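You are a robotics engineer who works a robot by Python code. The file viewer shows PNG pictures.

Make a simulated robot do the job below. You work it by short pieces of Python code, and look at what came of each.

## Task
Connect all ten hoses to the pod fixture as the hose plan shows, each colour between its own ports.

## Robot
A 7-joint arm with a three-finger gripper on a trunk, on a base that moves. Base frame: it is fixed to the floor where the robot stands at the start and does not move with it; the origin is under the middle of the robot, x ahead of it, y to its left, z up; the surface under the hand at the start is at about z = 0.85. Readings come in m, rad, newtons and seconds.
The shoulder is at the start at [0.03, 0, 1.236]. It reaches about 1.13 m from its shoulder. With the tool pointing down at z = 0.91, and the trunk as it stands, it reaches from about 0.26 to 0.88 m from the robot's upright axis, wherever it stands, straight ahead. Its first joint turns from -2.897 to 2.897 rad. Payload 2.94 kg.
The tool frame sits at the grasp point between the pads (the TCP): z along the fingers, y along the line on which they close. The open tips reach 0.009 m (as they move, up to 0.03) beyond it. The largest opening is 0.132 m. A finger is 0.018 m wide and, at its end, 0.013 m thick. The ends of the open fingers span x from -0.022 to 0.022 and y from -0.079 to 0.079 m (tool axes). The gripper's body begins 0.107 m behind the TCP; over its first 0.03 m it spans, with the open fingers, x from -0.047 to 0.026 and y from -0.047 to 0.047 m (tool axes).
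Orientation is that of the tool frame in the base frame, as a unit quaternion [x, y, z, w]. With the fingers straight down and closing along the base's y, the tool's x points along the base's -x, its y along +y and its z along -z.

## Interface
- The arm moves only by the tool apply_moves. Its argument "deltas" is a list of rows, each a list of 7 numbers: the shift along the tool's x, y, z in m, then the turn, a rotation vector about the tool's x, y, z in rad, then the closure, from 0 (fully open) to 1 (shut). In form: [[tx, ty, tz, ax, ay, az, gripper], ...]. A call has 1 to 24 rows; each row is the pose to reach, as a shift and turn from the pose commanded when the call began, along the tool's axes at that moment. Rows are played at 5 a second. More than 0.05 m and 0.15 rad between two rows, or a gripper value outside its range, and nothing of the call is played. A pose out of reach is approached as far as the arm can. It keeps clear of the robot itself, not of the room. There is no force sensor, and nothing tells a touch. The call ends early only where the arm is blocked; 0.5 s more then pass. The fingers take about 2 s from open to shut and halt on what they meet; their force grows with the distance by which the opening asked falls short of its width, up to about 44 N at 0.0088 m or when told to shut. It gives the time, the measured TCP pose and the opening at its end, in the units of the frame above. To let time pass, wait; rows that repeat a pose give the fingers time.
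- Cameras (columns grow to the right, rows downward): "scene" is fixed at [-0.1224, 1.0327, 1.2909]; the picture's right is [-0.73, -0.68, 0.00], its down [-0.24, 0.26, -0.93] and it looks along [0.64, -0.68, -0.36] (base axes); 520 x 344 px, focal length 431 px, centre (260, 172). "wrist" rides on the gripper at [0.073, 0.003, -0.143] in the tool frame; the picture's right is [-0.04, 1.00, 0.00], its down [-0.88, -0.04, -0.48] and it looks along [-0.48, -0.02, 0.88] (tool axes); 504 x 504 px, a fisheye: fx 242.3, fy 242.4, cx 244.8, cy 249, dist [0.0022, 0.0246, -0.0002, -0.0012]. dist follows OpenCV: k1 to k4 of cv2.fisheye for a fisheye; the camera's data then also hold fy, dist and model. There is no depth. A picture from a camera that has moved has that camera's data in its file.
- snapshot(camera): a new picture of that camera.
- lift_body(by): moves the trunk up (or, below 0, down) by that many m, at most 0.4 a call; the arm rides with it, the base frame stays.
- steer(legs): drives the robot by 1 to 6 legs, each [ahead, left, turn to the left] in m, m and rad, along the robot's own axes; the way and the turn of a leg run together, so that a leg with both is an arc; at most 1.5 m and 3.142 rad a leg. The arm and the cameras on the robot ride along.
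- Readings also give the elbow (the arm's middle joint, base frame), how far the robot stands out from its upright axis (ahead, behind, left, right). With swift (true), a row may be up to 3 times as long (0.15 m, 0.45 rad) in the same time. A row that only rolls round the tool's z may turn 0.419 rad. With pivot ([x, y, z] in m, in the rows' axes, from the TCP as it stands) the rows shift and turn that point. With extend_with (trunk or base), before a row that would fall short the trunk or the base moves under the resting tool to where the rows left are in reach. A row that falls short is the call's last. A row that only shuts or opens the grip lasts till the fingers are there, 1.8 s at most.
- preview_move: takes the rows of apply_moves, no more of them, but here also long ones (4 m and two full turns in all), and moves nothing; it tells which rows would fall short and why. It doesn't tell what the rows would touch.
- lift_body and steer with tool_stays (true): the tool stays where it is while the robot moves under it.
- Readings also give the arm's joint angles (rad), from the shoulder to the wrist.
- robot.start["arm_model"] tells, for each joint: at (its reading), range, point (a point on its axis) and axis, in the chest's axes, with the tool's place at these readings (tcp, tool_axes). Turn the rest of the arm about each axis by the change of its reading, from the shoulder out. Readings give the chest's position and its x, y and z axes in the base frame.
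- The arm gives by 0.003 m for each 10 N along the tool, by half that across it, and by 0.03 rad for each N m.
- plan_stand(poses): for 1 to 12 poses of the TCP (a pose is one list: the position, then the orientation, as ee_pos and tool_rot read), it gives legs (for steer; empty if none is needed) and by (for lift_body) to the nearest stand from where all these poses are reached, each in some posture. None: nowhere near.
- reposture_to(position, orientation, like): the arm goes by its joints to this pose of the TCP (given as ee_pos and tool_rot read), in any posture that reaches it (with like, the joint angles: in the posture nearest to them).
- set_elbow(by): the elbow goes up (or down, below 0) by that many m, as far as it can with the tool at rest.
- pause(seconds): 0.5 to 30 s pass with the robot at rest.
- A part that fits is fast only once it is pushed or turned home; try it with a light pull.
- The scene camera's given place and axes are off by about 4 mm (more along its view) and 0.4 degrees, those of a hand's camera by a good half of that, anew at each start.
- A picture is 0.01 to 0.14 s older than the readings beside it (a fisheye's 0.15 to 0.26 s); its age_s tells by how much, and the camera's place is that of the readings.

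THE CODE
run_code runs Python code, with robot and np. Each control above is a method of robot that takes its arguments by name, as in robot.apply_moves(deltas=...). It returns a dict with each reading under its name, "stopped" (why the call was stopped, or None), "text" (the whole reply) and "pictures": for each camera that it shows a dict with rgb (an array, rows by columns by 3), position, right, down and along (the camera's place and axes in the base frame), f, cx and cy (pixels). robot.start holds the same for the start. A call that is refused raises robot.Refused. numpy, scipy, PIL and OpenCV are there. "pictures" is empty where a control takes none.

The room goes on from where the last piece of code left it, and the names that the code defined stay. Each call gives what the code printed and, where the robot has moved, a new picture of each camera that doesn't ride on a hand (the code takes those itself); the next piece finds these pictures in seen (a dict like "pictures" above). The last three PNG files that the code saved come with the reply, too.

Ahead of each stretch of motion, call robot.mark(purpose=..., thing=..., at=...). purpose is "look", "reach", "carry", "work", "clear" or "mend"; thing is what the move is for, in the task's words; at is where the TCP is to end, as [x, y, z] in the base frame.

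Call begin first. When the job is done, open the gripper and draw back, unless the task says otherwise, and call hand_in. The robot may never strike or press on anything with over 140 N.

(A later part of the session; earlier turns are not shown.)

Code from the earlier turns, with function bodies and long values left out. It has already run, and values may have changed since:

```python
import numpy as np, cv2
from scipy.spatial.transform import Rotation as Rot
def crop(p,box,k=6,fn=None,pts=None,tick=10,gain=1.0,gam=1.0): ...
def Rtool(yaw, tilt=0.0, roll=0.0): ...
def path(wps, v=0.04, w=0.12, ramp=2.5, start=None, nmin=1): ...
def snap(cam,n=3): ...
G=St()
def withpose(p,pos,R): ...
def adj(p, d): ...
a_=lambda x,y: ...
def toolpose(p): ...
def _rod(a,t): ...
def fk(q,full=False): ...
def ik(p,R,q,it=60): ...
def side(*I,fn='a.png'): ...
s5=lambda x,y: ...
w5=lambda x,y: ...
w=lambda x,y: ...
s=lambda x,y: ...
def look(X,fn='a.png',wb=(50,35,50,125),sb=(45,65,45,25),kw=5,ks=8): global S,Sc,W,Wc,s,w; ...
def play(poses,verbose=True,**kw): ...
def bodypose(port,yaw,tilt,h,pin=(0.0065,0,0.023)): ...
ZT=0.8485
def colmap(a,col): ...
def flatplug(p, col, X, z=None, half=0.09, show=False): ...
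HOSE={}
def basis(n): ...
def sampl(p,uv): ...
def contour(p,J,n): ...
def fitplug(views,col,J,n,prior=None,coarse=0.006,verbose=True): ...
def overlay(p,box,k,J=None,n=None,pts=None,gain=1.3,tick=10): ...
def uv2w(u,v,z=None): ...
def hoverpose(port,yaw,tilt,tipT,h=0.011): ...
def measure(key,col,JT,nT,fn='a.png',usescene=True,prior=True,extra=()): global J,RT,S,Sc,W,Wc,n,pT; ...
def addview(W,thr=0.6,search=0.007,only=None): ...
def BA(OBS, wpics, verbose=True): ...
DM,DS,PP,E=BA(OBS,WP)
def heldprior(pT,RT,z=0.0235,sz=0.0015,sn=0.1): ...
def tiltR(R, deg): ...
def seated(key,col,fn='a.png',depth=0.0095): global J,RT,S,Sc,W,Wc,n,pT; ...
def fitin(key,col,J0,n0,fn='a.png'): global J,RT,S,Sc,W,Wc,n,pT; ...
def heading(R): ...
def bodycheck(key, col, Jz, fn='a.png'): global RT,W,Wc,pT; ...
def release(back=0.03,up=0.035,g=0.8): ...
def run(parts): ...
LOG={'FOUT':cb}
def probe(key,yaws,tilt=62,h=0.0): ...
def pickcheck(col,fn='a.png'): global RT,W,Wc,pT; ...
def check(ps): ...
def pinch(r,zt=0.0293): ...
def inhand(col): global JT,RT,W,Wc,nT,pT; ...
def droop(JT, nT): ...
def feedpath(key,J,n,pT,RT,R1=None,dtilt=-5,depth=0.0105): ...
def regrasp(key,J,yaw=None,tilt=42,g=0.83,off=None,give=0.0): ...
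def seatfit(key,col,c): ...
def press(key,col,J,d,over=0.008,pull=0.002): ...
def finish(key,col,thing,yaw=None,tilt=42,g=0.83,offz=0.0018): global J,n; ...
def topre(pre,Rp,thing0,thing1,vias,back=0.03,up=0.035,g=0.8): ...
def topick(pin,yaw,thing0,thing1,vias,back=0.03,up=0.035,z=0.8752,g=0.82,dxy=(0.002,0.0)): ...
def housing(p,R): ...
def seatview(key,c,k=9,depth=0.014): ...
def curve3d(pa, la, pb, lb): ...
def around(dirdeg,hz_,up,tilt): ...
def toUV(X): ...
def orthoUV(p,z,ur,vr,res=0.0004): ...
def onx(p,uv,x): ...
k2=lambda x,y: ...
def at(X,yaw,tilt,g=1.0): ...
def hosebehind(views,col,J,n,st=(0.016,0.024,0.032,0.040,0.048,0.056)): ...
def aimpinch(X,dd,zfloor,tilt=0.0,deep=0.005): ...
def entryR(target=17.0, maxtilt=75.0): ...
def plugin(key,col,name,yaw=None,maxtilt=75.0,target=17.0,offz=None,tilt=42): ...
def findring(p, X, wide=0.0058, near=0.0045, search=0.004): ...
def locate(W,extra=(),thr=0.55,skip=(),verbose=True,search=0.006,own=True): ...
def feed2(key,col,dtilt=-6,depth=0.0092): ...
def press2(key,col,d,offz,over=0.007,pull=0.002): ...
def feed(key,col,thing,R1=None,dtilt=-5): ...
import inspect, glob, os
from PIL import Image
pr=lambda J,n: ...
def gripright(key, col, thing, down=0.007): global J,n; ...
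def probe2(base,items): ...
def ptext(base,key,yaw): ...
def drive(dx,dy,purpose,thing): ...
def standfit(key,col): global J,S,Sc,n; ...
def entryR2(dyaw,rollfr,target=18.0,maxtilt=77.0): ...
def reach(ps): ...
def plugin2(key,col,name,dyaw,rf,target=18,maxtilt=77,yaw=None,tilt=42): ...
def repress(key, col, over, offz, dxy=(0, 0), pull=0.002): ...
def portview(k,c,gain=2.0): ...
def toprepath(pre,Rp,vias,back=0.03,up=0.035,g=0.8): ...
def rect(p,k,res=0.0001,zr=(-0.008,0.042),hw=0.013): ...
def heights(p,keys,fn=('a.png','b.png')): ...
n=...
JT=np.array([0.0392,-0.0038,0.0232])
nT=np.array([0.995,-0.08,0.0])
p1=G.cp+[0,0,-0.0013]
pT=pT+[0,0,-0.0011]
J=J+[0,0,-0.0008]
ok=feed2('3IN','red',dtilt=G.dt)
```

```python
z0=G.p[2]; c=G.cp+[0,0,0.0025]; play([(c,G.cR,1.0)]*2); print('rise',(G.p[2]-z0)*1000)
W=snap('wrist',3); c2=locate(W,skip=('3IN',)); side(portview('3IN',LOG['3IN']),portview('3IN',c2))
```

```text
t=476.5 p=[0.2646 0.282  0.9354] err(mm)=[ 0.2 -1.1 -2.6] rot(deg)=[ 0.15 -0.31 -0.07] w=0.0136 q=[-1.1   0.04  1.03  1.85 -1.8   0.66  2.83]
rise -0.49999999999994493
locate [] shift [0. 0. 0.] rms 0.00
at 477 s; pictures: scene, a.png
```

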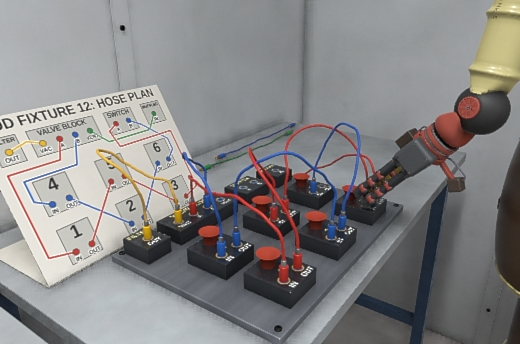

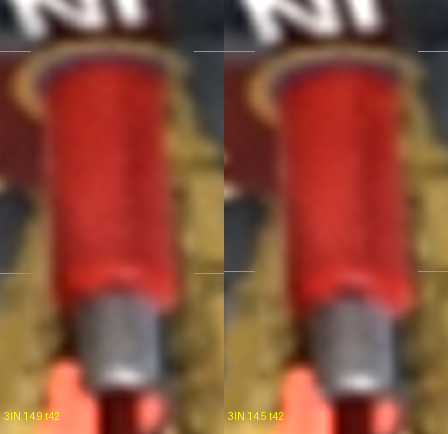

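```python
G.cp=G.cp.copy()
a,w1=release(0.03,0.035,g=0.82); a=[(p+[0,0,-0.0015],R,g) for p,R,g in a]
p1=path([w1,(np.array([0.215,0.275,1.06]),Rtool(178,28),0.82),(np.array([0.27,0.22,1.18]),Rtool(160,3),0.82)],start=a[-1],v=0.046,w=0.14,ramp=1.5)
if check(a+p1) and run([(('clear','red plug in 3IN'),a+p1)]):
    drive(0.11,0.04,'reach','green hose')
    W=snap('wrist',2); S=snap('scene',12); Sc=adj(S,DS); Wc,pT,RT=locate(W); print(((pT-G.cp)*1000).round(1))
    heights(Sc,['3IN','3OUT','5OUT','5IN','1OUT','1IN','VA'],fn=('b.png','c.png')); side(Image.open('b.png'),Image.open('c.png'),fn='b.png'); os.remove('c.png')
    crop(W,(0,0,504,400),2.2,'a.png',gain=1.2,tick=50)
```

```text
t=479.4 p=[0.2674 0.2205 1.1829] err(mm)=[-3.2 -0.6  1.4] rot(deg)=[-0.04  0.1   0.3 ] w=0.0230 q=[-0.66 -0.    0.16  2.09 -0.06  0.87  1.05]
None [-0.0031 -0.0019  0.    ] err [2.7 0.8 1.2]
locate ['VENT', 'SA', 'SB', '6OUT'] shift [-0.   0.3  1.4] rms 0.19
[2.5 1.5 3.8]
at 481 s; pictures: scene, b.png, a.png
```

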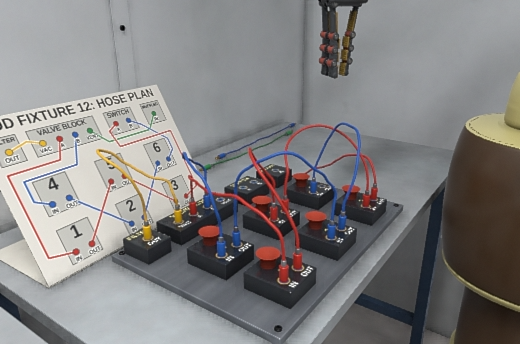

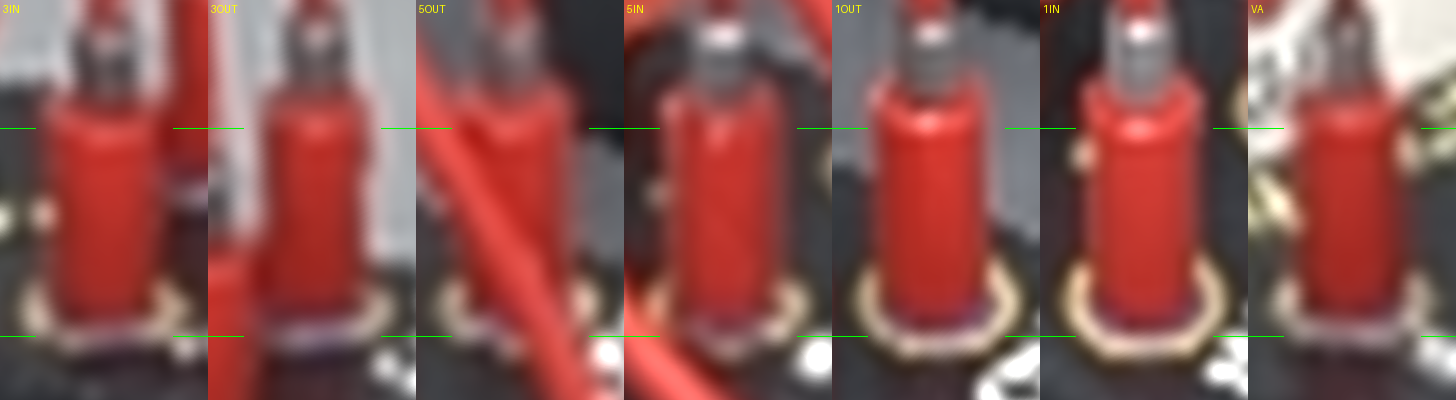

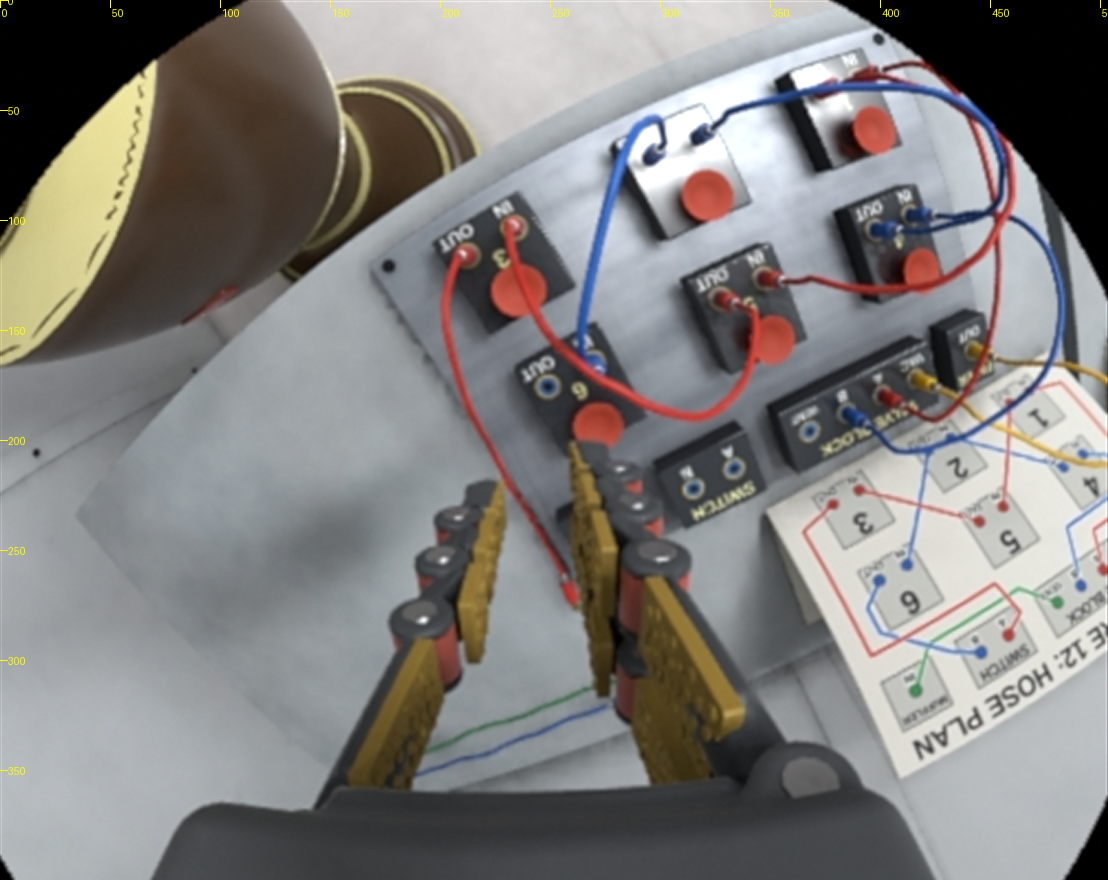

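```python
for uv,X in curve3d(Sc,[(285,160),(288,138),(298,127),(315,123),(335,127),(350,142),(361,165)],Wc,[(233,103),(233,120),(245,145),(262,165),(290,183),(315,190),(333,180),(343,160),(343,142),(330,137)]): print(uv,X.round(3))
pin=HOSE['g']['pin']; pk=np.array([pin[0]-0.001,pin[1]-0.001,0.8765]); Rp=Rtool(95)
ps=path([(np.array([0.60,0.235,1.11]),Rtool(122,0),0.82),(pk+[-0.01,0,0.06],Rp,0.82),(pk,Rp,0.82)],v=0.047,w=0.14,ramp=2)
if check(ps):
    robot.mark(purpose='reach',thing='green hose',at=[float(x) for x in pk]); play(ps); r=pickcheck('green')
```

```text
(285, 160) [0.441 0.348 0.974]
(285, 160) [0.398 0.4   0.998]
(298, 127) [0.409 0.346 1.054]
(298, 127) [0.389 0.373 1.063]
(315, 123) [0.391 0.312 1.059]
(315, 123) [0.352 0.367 1.077]
(335, 127) [0.357 0.287 1.052]
(350, 142) [0.325 0.278 1.024]
(361, 165) [0.295 0.277 0.98 ]
t=484.4 p=[0.7875 0.2399 0.8791] err(mm)=[1.  0.9 1.1] rot(deg)=[-0.49 -0.02 -0.06] w=0.0230 q=[-0.31  1.15  0.11  0.94 -0.01  0.94  1.79]
pin in hand [ 0.7 -4.6 31.5] body [53.7 -6.1 24.4] yaw 96.5 true-cmd [2.3 1.5 3.5]
at 484 s; pictures: scene, a.png
```

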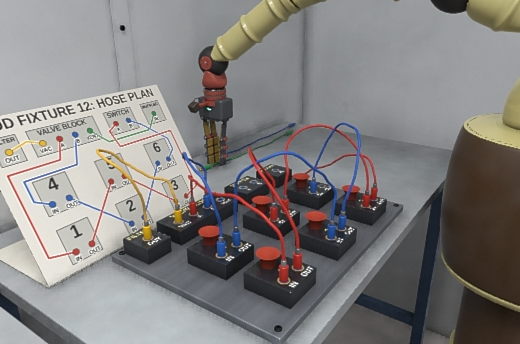

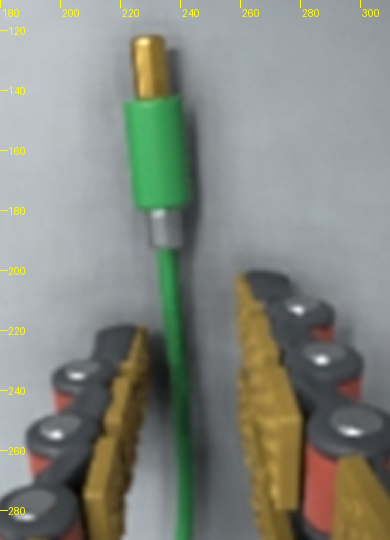

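```python
print(pinch(r)); inhand('green'); JT,nT=droop(JT,nT); nT=np.array([0.993,-0.09,-0.05])
ph,Rh=hoverpose(PP['VENT'],260,72,JT+0.04*nT,h=0.017)
ps=path([(np.array([0.772,0.243,0.97]),Rtool(100,5),1.0),(np.array([0.725,0.265,1.12]),Rtool(135,14),1.0),(np.array([0.685,0.30,1.205]),Rtool(185,20),1.0),(np.array([0.615,0.365,1.185]),Rtool(232,36),1.0),(np.array([0.545,0.44,1.085]),Rtool(256,62),1.0),(ph+[0,-0.002,0.014],Rh,1.0),(ph,Rh,1.0)],v=0.035,w=0.13,ramp=2.5)
R1=Rtool(260,78)@Rot.from_euler('z',0.06).as_matrix(); pe=PP['VENT']-R1@(JT+0.04*nT)
print(len(ps))
if G.w>0.002 and check(ps+[(pe,R1,1.0)]):
    robot.mark(purpose='carry',thing='green hose to VENT',at=[float(x) for x in ph]); play(ps)
    measure('VENT','green',JT,nT); crop(S,(130,80,390,250),5,'b.png',tick=20)
```

```text
t=485.9 p=[0.7836 0.2396 0.8805] err(mm)=[1.7 0.3 2.3] rot(deg)=[-0.41  0.06  0.11] w=0.0040 q=[-0.31  1.13  0.12  0.96 -0.01  0.93  1.8 ]
True
in hand [40.4 -1.  23.5] [1.    0.009 0.026]
32
t=493.7 p=[0.5175 0.4746 0.9944] err(mm)=[ 0.4 -0.6 -1.7] rot(deg)=[-0.18 -0.01 -0.04] w=0.0040 q=[-0.47  0.22  1.27  1.2   2.03  1.02 -2.72]
locate ['VENT', 'SA'] shift [ 0.6 -1.7 -0.3] rms 0.08
fit edges [47, 33] rms 0.33
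JT [40.2 -0.  25.7] nT [ 1.    -0.011  0.024] tip-port [-4.8  4.1 14.6] lean 17.2 true-cmd [ 1.3 -1.4 -0.3]
at 494 s; pictures: scene, a.png, b.png
```

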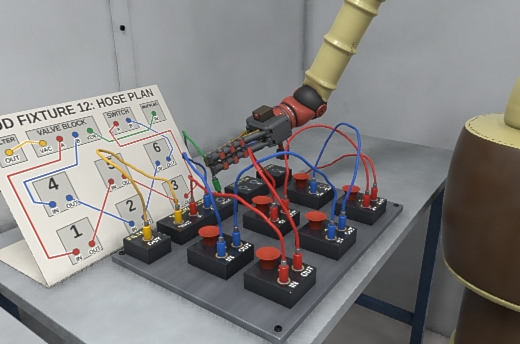

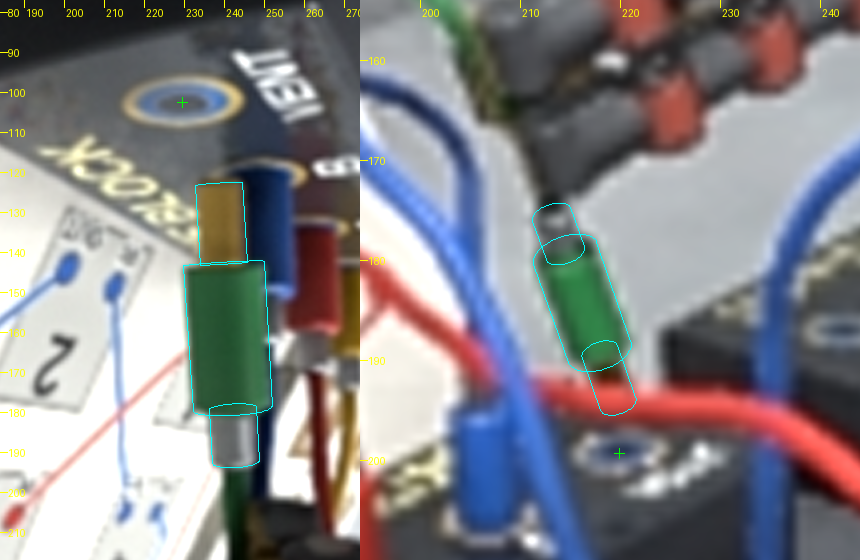

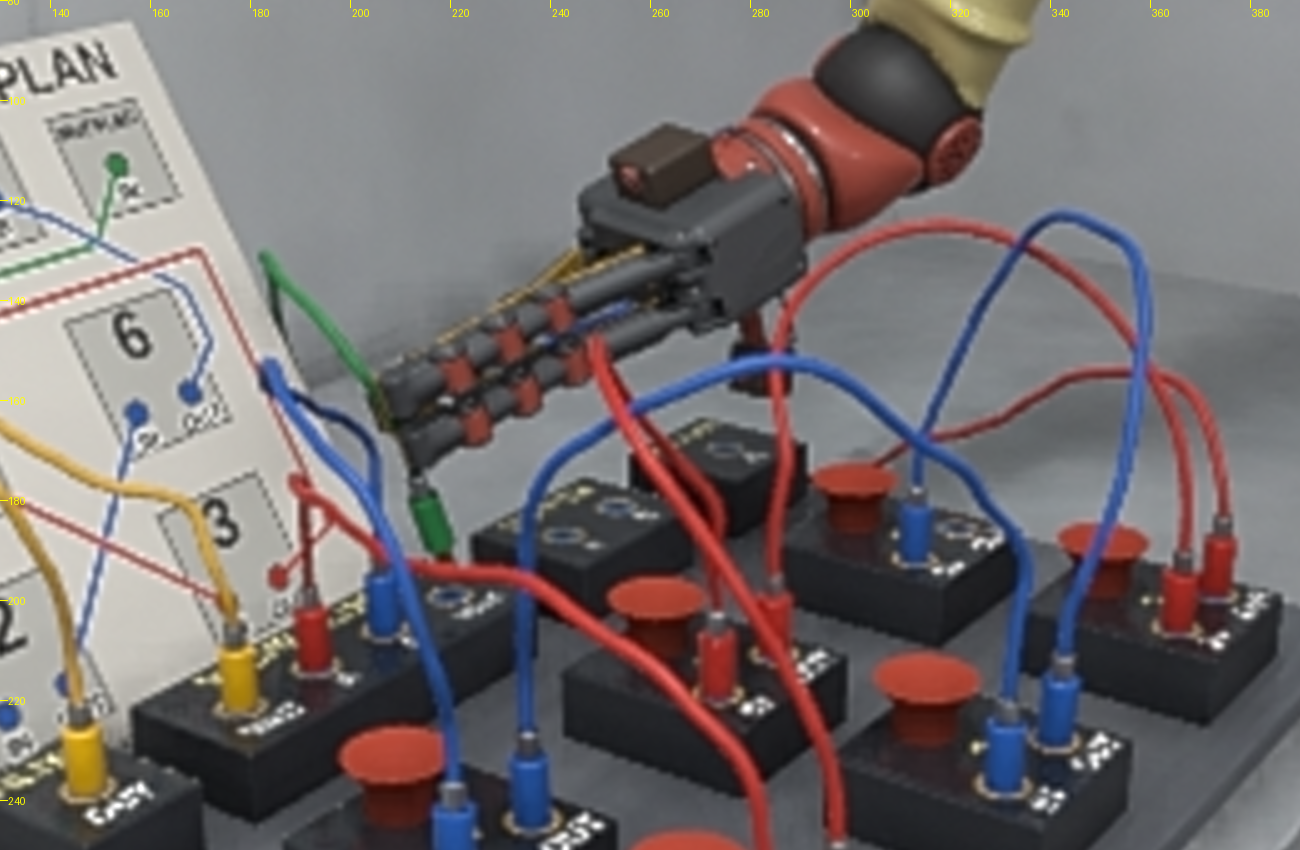

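```python
crop(W,(0,0,504,400),2.2,'c.png',gain=1.2,tick=50)
plugin2('VENT','green','green',0,0.8,target=17,yaw=258)
```

```text
tilt 72.0 lean 17.2
t=495.5 p=[0.5235 0.4706 0.9794] err(mm)=[0.9 0.3 0.7] rot(deg)=[-0.05 -0.05 -0.19] w=0.0040 q=[-0.46  0.26  1.27  1.17  2.03  1.01 -2.72]
locate ['VENT', 'SA'] shift [ 0.  -1.6 -1. ] rms 0.16
fit edges [38, 22] rms 0.24
JT [40.2 -0.1 25.7] tip-port [-0.1 -0.1 -1.6] lean 16.8 true-cmd [ 1.5 -0.8  1.1]
t=497.1 p=[0.5226 0.4643 0.977 ] err(mm)=[ 1.3 -0.2  2. ] rot(deg)=[-0.21  0.01 -0.06] w=0.0040 q=[-0.47  0.22  1.21  1.23  1.92  0.85 -2.62]
locate ['VENT', 'SA'] shift [-0.9 -1.6 -0.5] rms 0.27
fit edges [31, 20] rms 0.24
JT [38.7  0.2 31.7] tip-port [-0.7 -0.7 -7.9] lean 7.1 true-cmd [ 2.9 -1.   2.7]
True
t=500.2 p=[0.5203 0.4601 0.9416] err(mm)=[ 1.4 -0.7  0.1] rot(deg)=[-0.33  0.02 -0.18] w=0.0221 q=[-0.56  0.27  1.01  1.32  1.63  0.5  -2.29]
locate ['VENT', 'SA', 'SB'] shift [-0.2  0.3  1.1] rms 0.15
fit edges [30] rms 0.28
depth 6.0 JT [ 1.7 -0.6 16.3] true-cmd [ 2.8 -0.5  2.5]
t=503.0 p=[0.5201 0.4604 0.936 ] err(mm)=[ 1.4  1.2 11.7] rot(deg)=[ 0.55  0.07 -0.13] w=0.0139 q=[-0.56  0.29  1.04  1.3   1.65  0.51 -2.31]
t=503.7 p=[0.5201 0.4606 0.9361] err(mm)=[ 1.4  1.4 -0.7] rot(deg)=[-0.    0.01 -0.26] w=0.0139 q=[-0.56  0.27  1.03  1.31  1.64  0.5  -2.31]
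travel 6.9, give on push 10.5, rise on pull -0.09, give on pull -2.1, depth 14.5
at 504 s; pictures: scene, c.png, b.png, a.png
```

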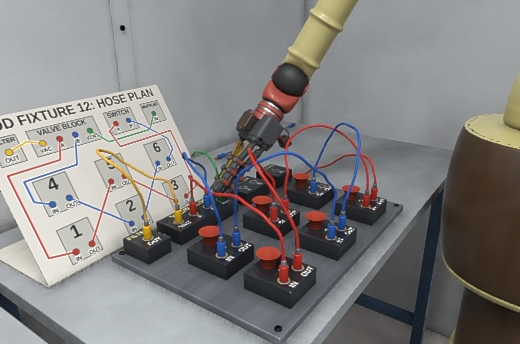

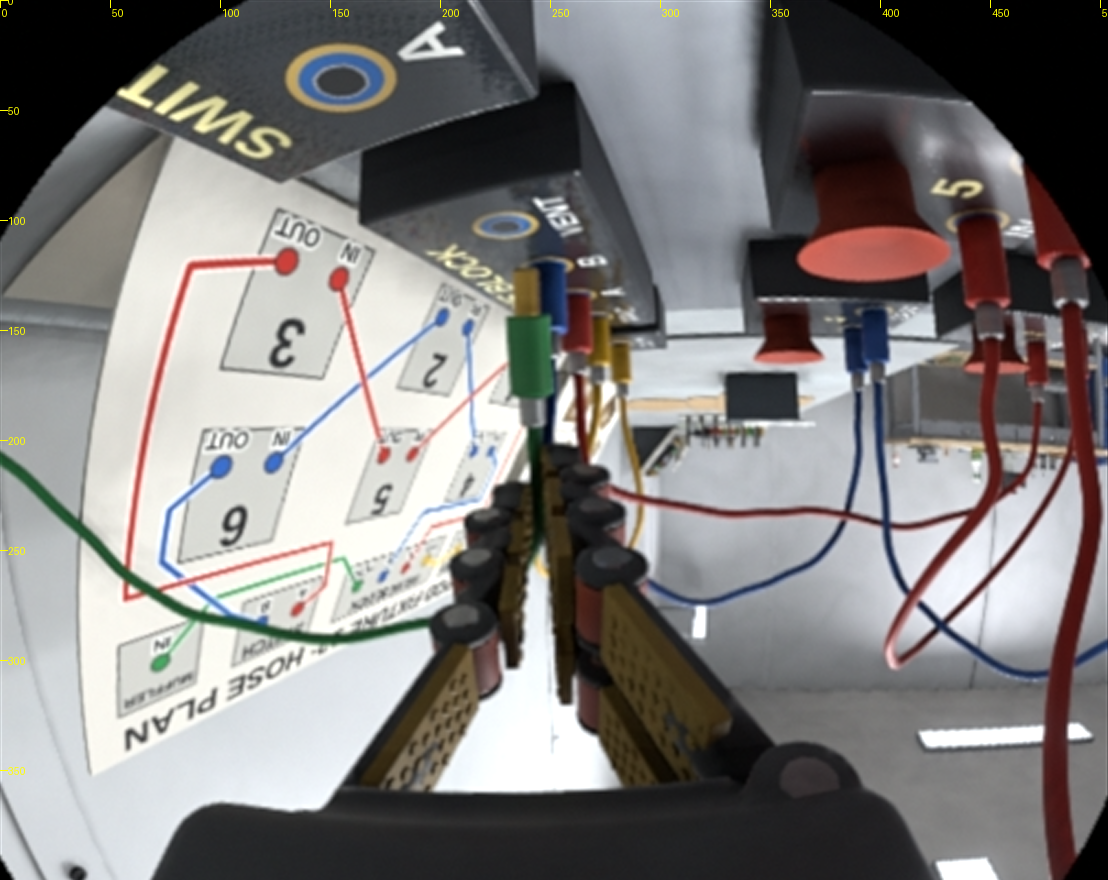

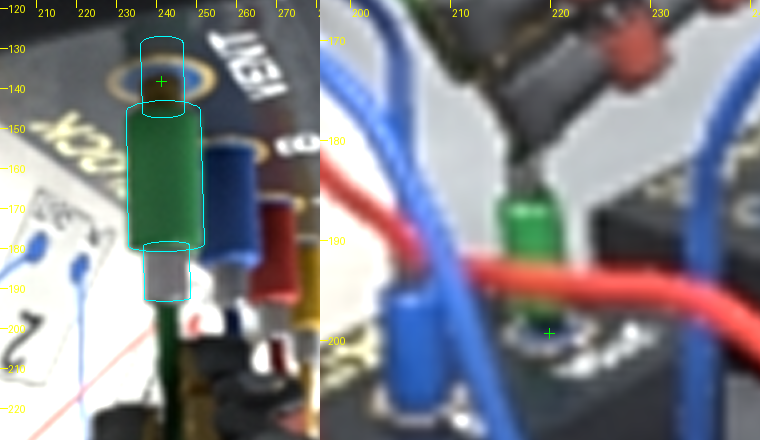

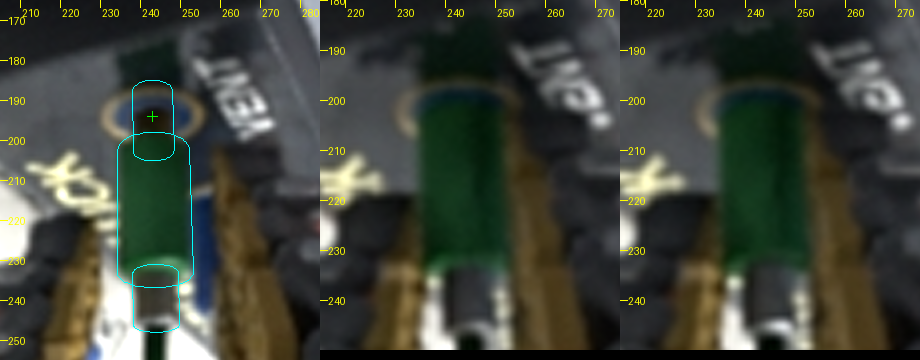

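```python
side(*[portview(k,LOG[k]) for k in ('VENT','3IN','5OUT','VA','VB','2OUT')])
S=snap('scene',6); Sc=adj(S,DS); crop(S,(170,110,350,230),7,'b.png')
```

```text
at 504 s; pictures: a.png, b.png
```

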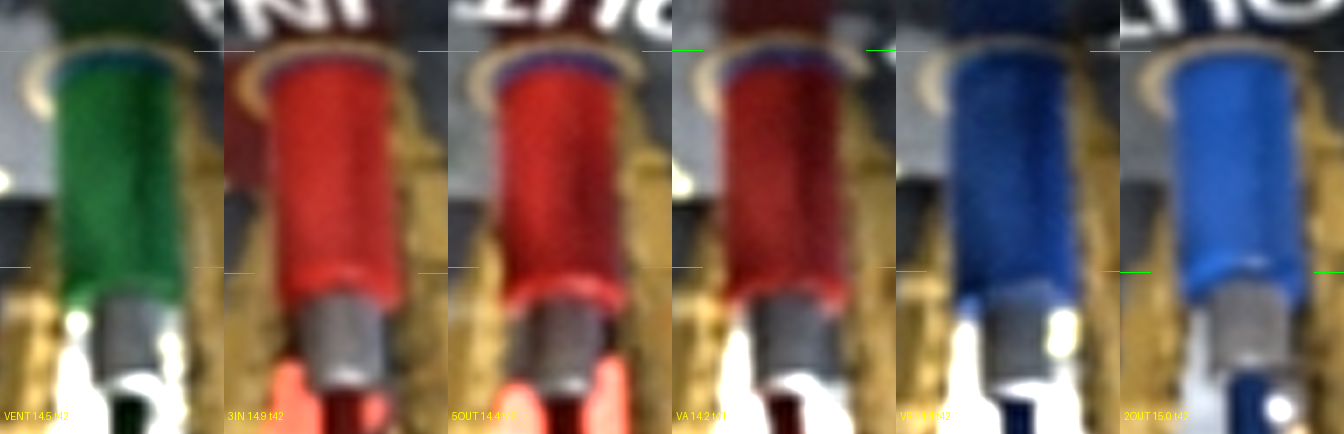

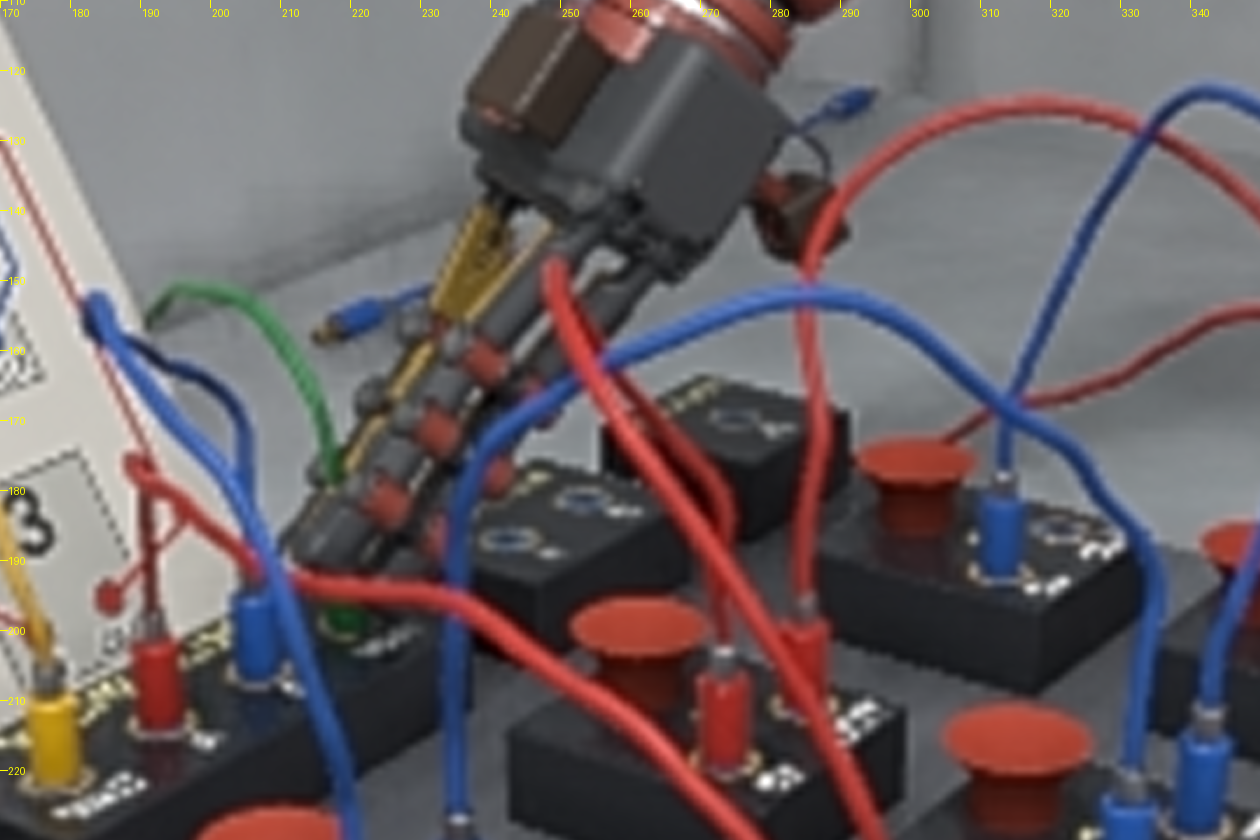

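```python
pre=np.array([0.571,0.176,0.943])
ok=topre(pre,Rtool(356),'green plug in VENT','free end of the red hose from 3 OUT',[(np.array([0.508,0.40,1.04]),Rtool(261,30)),(np.array([0.55,0.26,1.05]),Rtool(310,4)),(pre+[0,0.004,0.035],Rtool(352))],g=0.86)
print(ok)
if ok:
    W=snap('wrist',2); S=snap('scene',4); Sc=adj(S,DS); Wc,pT,RT=locate(W)
    r=flatplug(Wc,'red',(0.625,0.181)); print(r,((pT-G.cp)*1000).round(1),toUV(r['pin']).round())
    crop(W,(130,90,370,360),3.5,'a.png',gain=1.2,tick=20); crop(W,(0,0,504,400),2.2,'b.png',gain=1.2,tick=50)
```

```text
t=506.4 p=[0.5088 0.4013 1.043 ] err(mm)=[0.2 0.2 1.5] rot(deg)=[-0.18 -0.05  0.17] w=0.0264 q=[-0.53  0.21  0.63  1.65  0.94  0.49 -1.7 ]
t=510.2 p=[0.5709 0.1775 0.9455] err(mm)=[-0.7  0.4  1. ] rot(deg)=[-0.35 -0.1   0.1 ] w=0.0189 q=[-0.32  0.4   0.58  1.56 -0.01  0.59 -2.75]
True
locate ['SA', 'SB', 'MIN', '6OUT'] shift [-0.1 -0.2 -0.3] rms 0.05
{'C': array([0.62937336, 0.19141668, 0.8555    ]), 'n': array([ 0.99866617, -0.05163221,  0.        ]), 'yaw': -2.9596237621169896, 'pin': array([0.57644446, 0.19416107, 0.8485    ]), 'hyaw': 3.6948012838896163, 'sc': 0.6663900017738342} [ 1.  -0.1  2.6] [ 85. 288. -16.]
at 510 s; pictures: scene, a.png, b.png
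```

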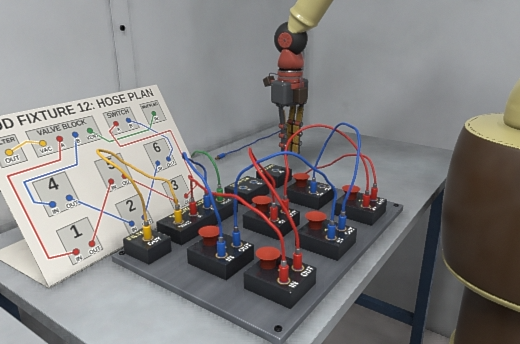

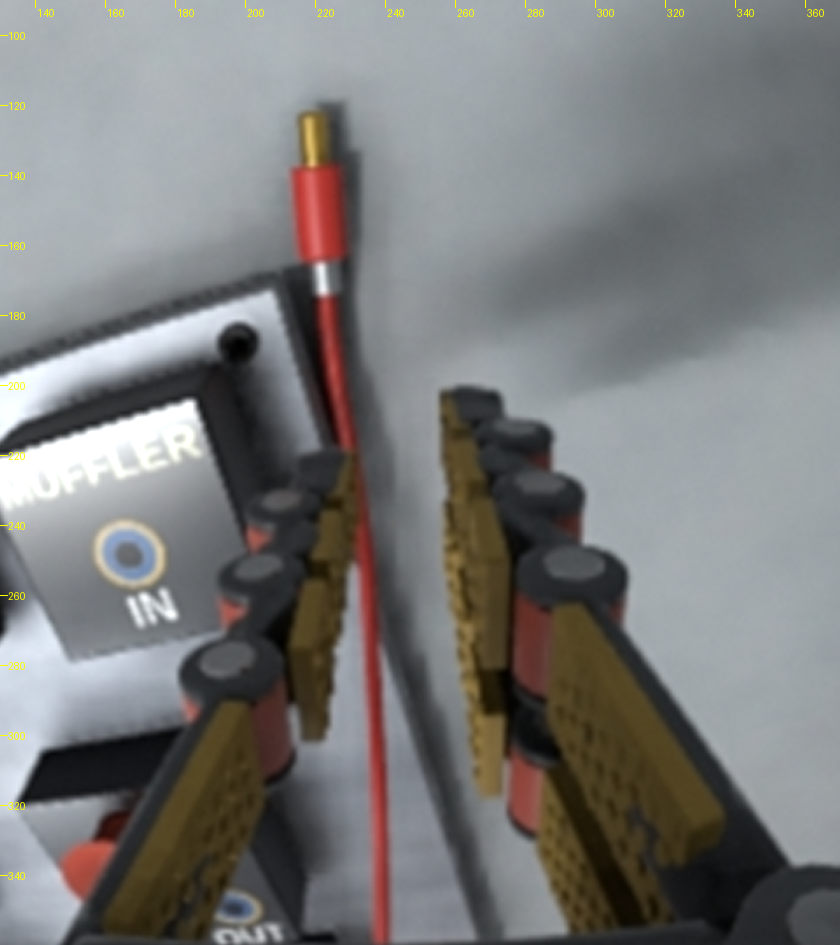

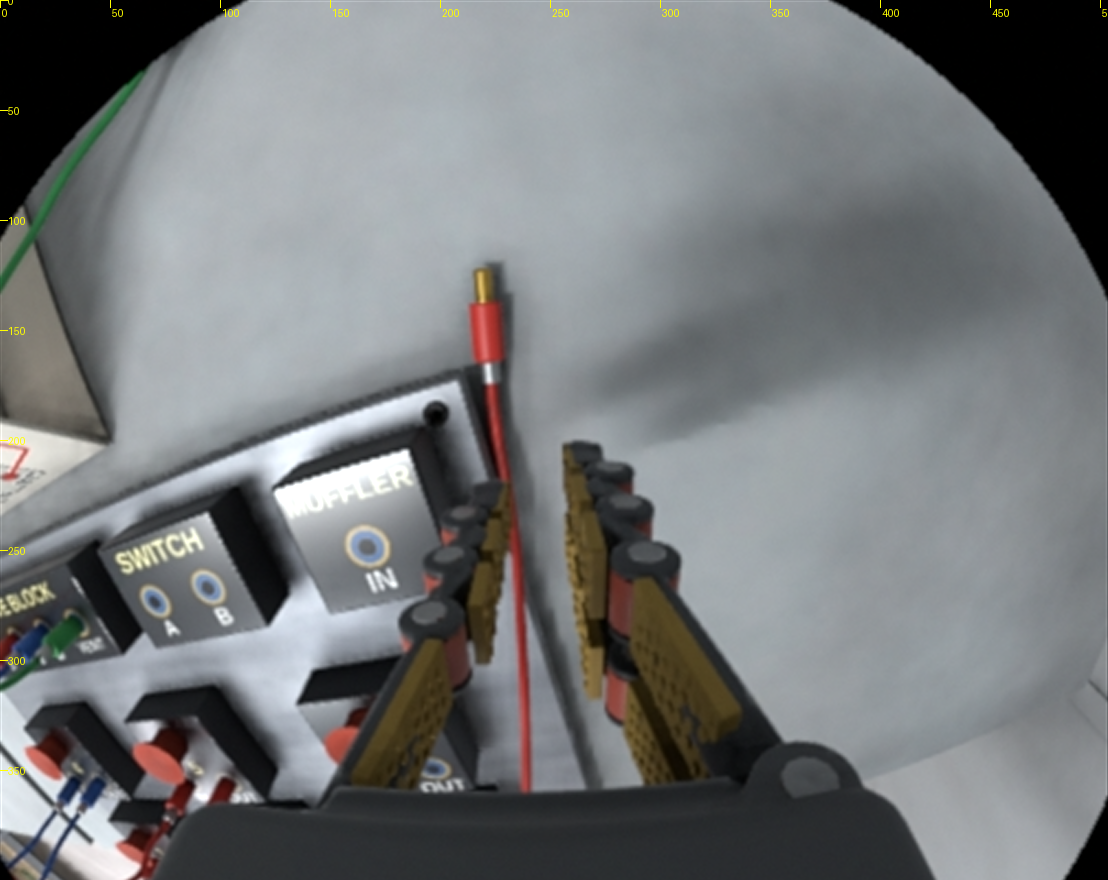

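```python
off=np.array([0.001,0.0,0.0028]); z=0.8795
w=[(np.array([0.615,0.190,0.915])-off,Rtool(357),0.82),(np.array([0.6255,0.1915,z+0.003])-off,Rtool(357),0.82)]
ps=path(w,v=0.025,ramp=1.3)
w2=[(np.array([0.624,0.175,z])-off,Rtool(355),0.82),(np.array([0.615,0.153,z])-off,Rtool(351),0.82),(np.array([0.574,0.164,z+0.003])-off,Rtool(349),0.84)]
ps+=path(w2,v=0.016,ramp=1.3,start=ps[-1]); print(len(ps))
if check(ps):
    robot.mark(purpose='reach',thing='free end of the red hose from 3 OUT',at=[float(x) for x in ps[-1][0]]); play(ps)
    r=pickcheck('red'); print(r,toUV(r['pin']).round())
    crop(W,(150,90,340,350),3.5,'a.png',gain=1.2,tick=20)
```

```text
12
t=513.2 p=[0.5732 0.1644 0.8826] err(mm)=[-0.4 -0.7  1.4] rot(deg)=[-0.23  0.02 -0.02] w=0.0212 q=[-0.3   0.5   0.62  1.51 -0.01  0.5  -2.64]
pin in hand [-8.   4.4 33.4] body [44.6 -2.2 26.6] yaw -0.5 true-cmd [ 1.3 -1.4  2.2]
{'C': array([0.61858515, 0.15604125, 0.8555    ]), 'n': array([ 0.99780194, -0.06626679,  0.        ]), 'yaw': -3.799591557787442, 'pin': array([0.56570792, 0.15964791, 0.8485    ]), 'hyaw': -0.48616615799468565, 'sc': 0.6171550154685974} [118. 273. -16.]
at 513 s; pictures: scene, a.png
```

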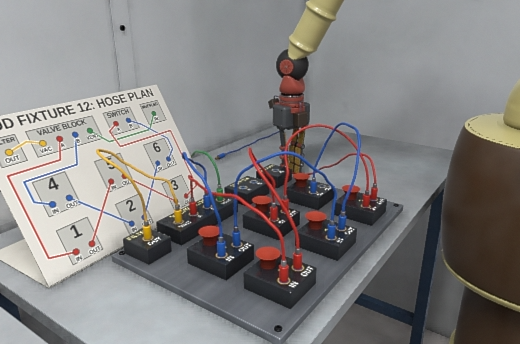

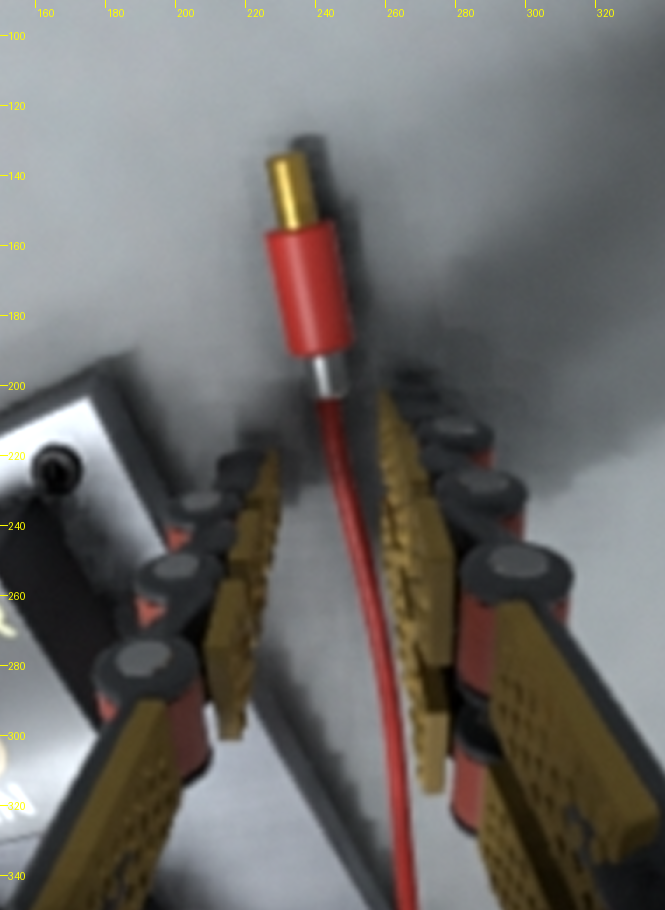

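```python
pk=r['pin']+r['n']*0.001+[0,0,0.0318]-(pT-G.cp); Rp=Rtool(357)
ps=path([(pk,Rp,0.87)],v=0.02,w=0.1,ramp=1.0)+[(pk,Rp,1.0)]
if check(ps):
    play(ps)
    W=snap('wrist',2); Wc,pT,RT=locate(W,verbose=False)
    J,n=fitplug([Wc],'red',pT+RT@[0.04,0,0.0235],RT@[1,0,0],lambda J,n:np.array([(J[2]-ZT-0.0085)/0.0015,(n[2]+0.05)/0.06])); JT=RT.T@(J-pT); nT=RT.T@n; print(JT*1000,nT,(pT-G.cp)*1000)
    side(overlay(Wc,(180,110,310,290),4,J,n,tick=20))
```

```text
t=515.1 p=[0.5656 0.1616 0.8811] err(mm)=[-0.4 -0.5  1.5] rot(deg)=[-0.23 -0.11 -0.09] w=0.0036 q=[-0.29  0.51  0.59  1.56 -0.01  0.47 -2.79]
fit edges [48] rms 0.35
[38.98587291 -0.8450045  28.68299884] [0.99748503 0.00898049 0.0703063 ] [ 2.01304154 -1.78728318  2.84553385]
at 515 s; pictures: scene, a.png
```

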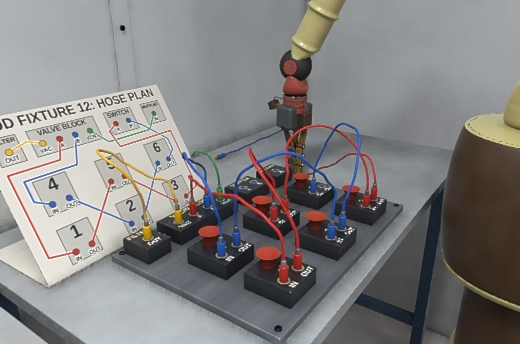

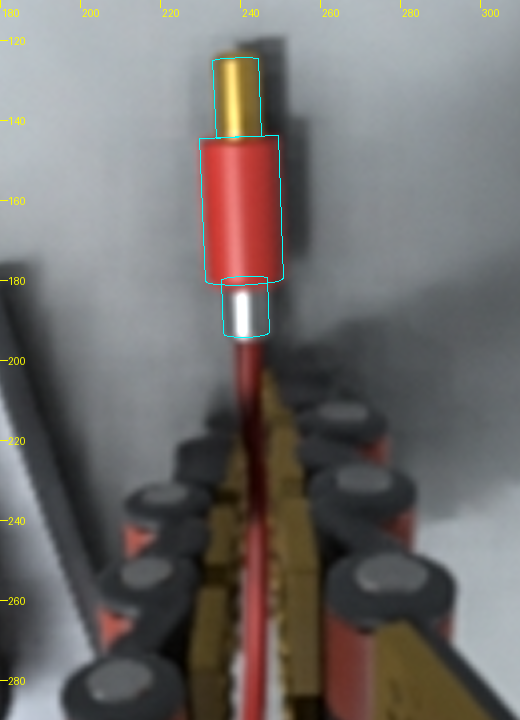

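```python
JT=np.array([0.0392,-0.003,0.0245]); nT=np.array([0.995,-0.07,0.05])
hy=282
ph,Rh=hoverpose(PP['SA'],hy,70,JT+0.04*nT,h=0.016)
ps=path([(np.array([0.555,0.17,0.96]),Rtool(345,10),1.0),(np.array([0.54,0.265,1.035]),Rtool(308,38),1.0),(np.array([0.532,0.365,1.025]),Rtool(286,64),1.0),(ph,Rh,1.0)],v=0.03,w=0.13,ramp=2.5)
R1=Rtool(hy,76)@Rot.from_euler('z',0.06).as_matrix(); pe=PP['SA']-R1@(JT+0.04*nT)
print(len(ps))
if check(ps+[(pe,R1,1.0)]):
    robot.mark(purpose='carry',thing='red hose to SWITCH A',at=[float(x) for x in ph]); play(ps)
    measure('SA','red',JT,nT); crop(S,(150,80,410,250),5,'b.png',tick=20)
```

```text
18
t=519.2 p=[0.5286 0.3906 0.997 ] err(mm)=[1.  0.8 1.5] rot(deg)=[-0.27  0.01  0.12] w=0.0036 q=[-0.26  0.64  0.61  1.47  1.46  1.23 -2.7 ]
locate ['SA', 'SB'] shift [ 0.8 -1.  -0.5] rms 0.21
fit edges [48, 31] rms 0.44
JT [39.8 -3.1 25.3] nT [ 0.996 -0.084  0.024] tip-port [ 2.2  0.6 16.3] lean 19.6 true-cmd [2.1 1.  1.3]
at 519 s; pictures: scene, a.png, b.png
```

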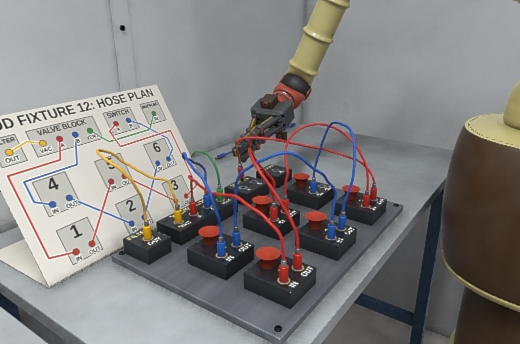

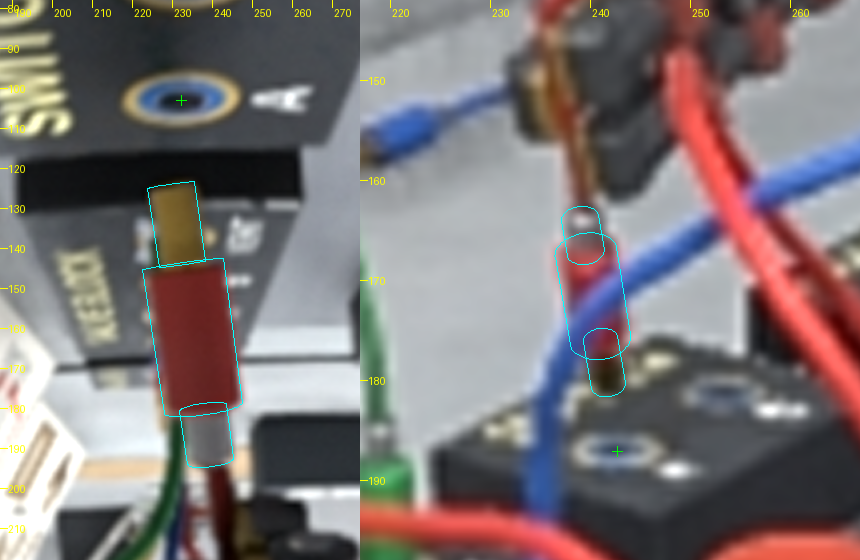

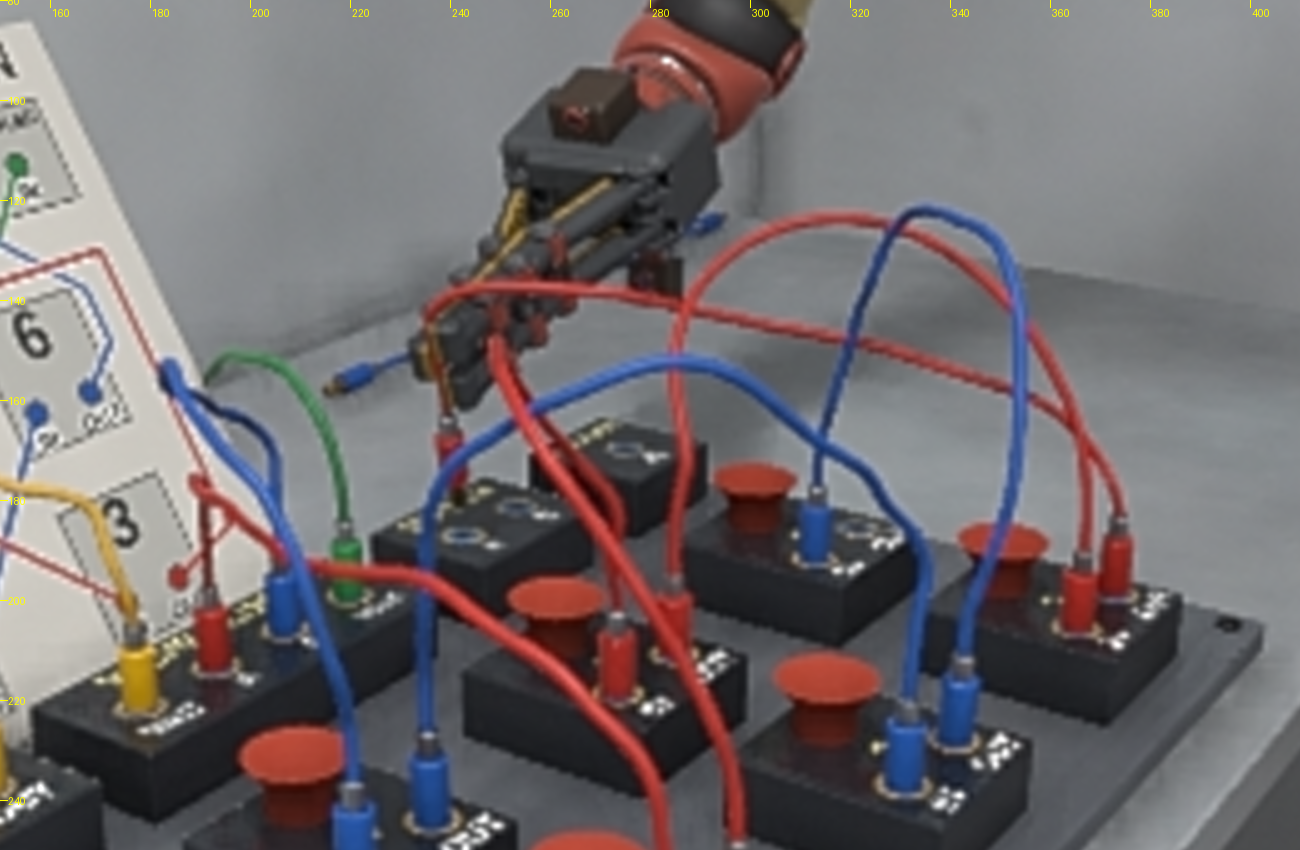

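```python
plugin2('SA','red','red',0,0.8,target=17.5)
```

```text
tilt 71.5 lean 17.6
t=521.3 p=[0.5326 0.3873 0.9787] err(mm)=[ 1.3 -0.3  2.1] rot(deg)=[-0.25  0.11  0.11] w=0.0036 q=[-0.24  0.69  0.61  1.44  1.46  1.24 -2.65]
locate ['SA', 'SB'] shift [ 0.3 -0.6 -0. ] rms 0.23
fit edges [38, 28] rms 0.33
JT [38.6 -2.5 27.1] tip-port [ 0.3 -0.4 -1.9] lean 16.7 true-cmd [ 3.  -0.5  2.1]
t=522.7 p=[0.5343 0.3821 0.9765] err(mm)=[ 1.  -0.1  3.2] rot(deg)=[-0.05  0.16  0.05] w=0.0036 q=[-0.26  0.65  0.55  1.5   1.38  1.11 -2.58]
locate ['SA', 'SB'] shift [-0.3 -1.  -0.9] rms 0.13
fit edges [31, 30] rms 0.36
JT [37.3 -2.9 32.1] tip-port [ 0.4 -0.6 -8.2] lean 6.6 true-cmd [ 2.1 -0.3  3.1]
True
t=525.3 p=[0.5354 0.3791 0.9406] err(mm)=[ 1.  -0.1  1. ] rot(deg)=[-0.15 -0.06 -0.1 ] w=0.0224 q=[-0.36  0.59  0.52  1.54  1.2   0.79 -2.43]
locate ['SA', 'SB'] shift [-0.6 -0.6  0.9] rms 0.39
fit edges [30] rms 0.26
depth 7.4 JT [ 2.1  0.4 16.8] true-cmd [ 1.6 -0.   3.6]
t=528.2 p=[0.5365 0.3775 0.9326] err(mm)=[ 1.5 -0.4  9.4] rot(deg)=[ 0.57  0.43 -0.03] w=0.0132 q=[-0.35  0.62  0.53  1.51  1.21  0.8  -2.44]
t=529.0 p=[0.5364 0.3777 0.9327] err(mm)=[ 1.4 -0.2  0.3] rot(deg)=[ 0.18  0.41 -0.12] w=0.0132 q=[-0.35  0.6   0.53  1.52  1.2   0.8  -2.44]
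travel 8.8, give on push 7.2, rise on pull 0.21, give on pull -1.8, depth 16.8
at 529 s; pictures: scene, b.png, a.png
```

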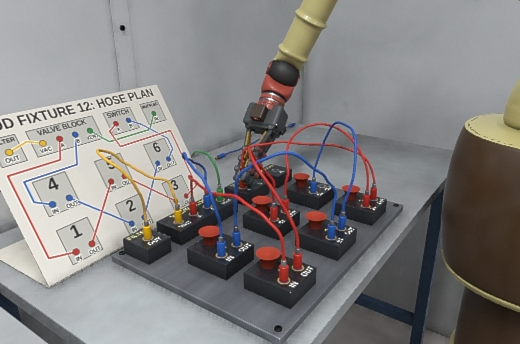

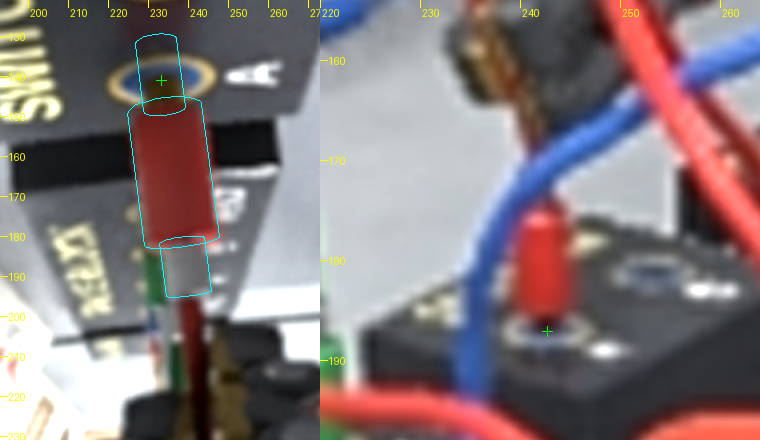

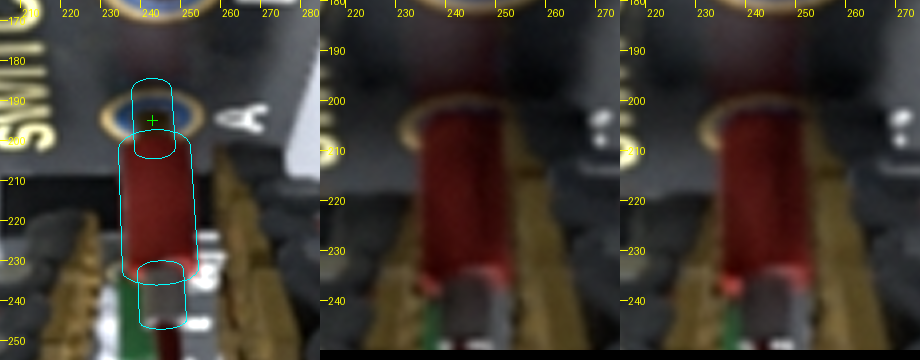

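```python
side(*[portview(k,LOG[k]) for k in ('SA','VENT','3IN','5OUT')],fn='c.png')
ok=topick(HOSE['b4']['pin'],99,'red plug in SWITCH A','blue hose for SWITCH B and 6 OUT',[(np.array([0.55,0.315,1.035]),Rtool(278,26)),(np.array([0.65,0.22,1.07]),Rtool(205,0)),(np.array([0.79,0.15,0.99]),Rtool(118,0))],dxy=(-0.004,-0.001),z=0.8765)
print(ok)
if ok:
    r=pickcheck('blue'); crop(W,(0,0,504,400),2.2,'b.png',gain=1.2,tick=50)
```

```text
5 26
preview would fall short: row 23, 24 (row 23: the arm is stretched; short by 0.031 m and 2.74 rad; another posture of the arm reaches the last pose; with extend_with the robot looks for a place from which the rows are in reach)
False
at 529 s; pictures: scene, c.png
```

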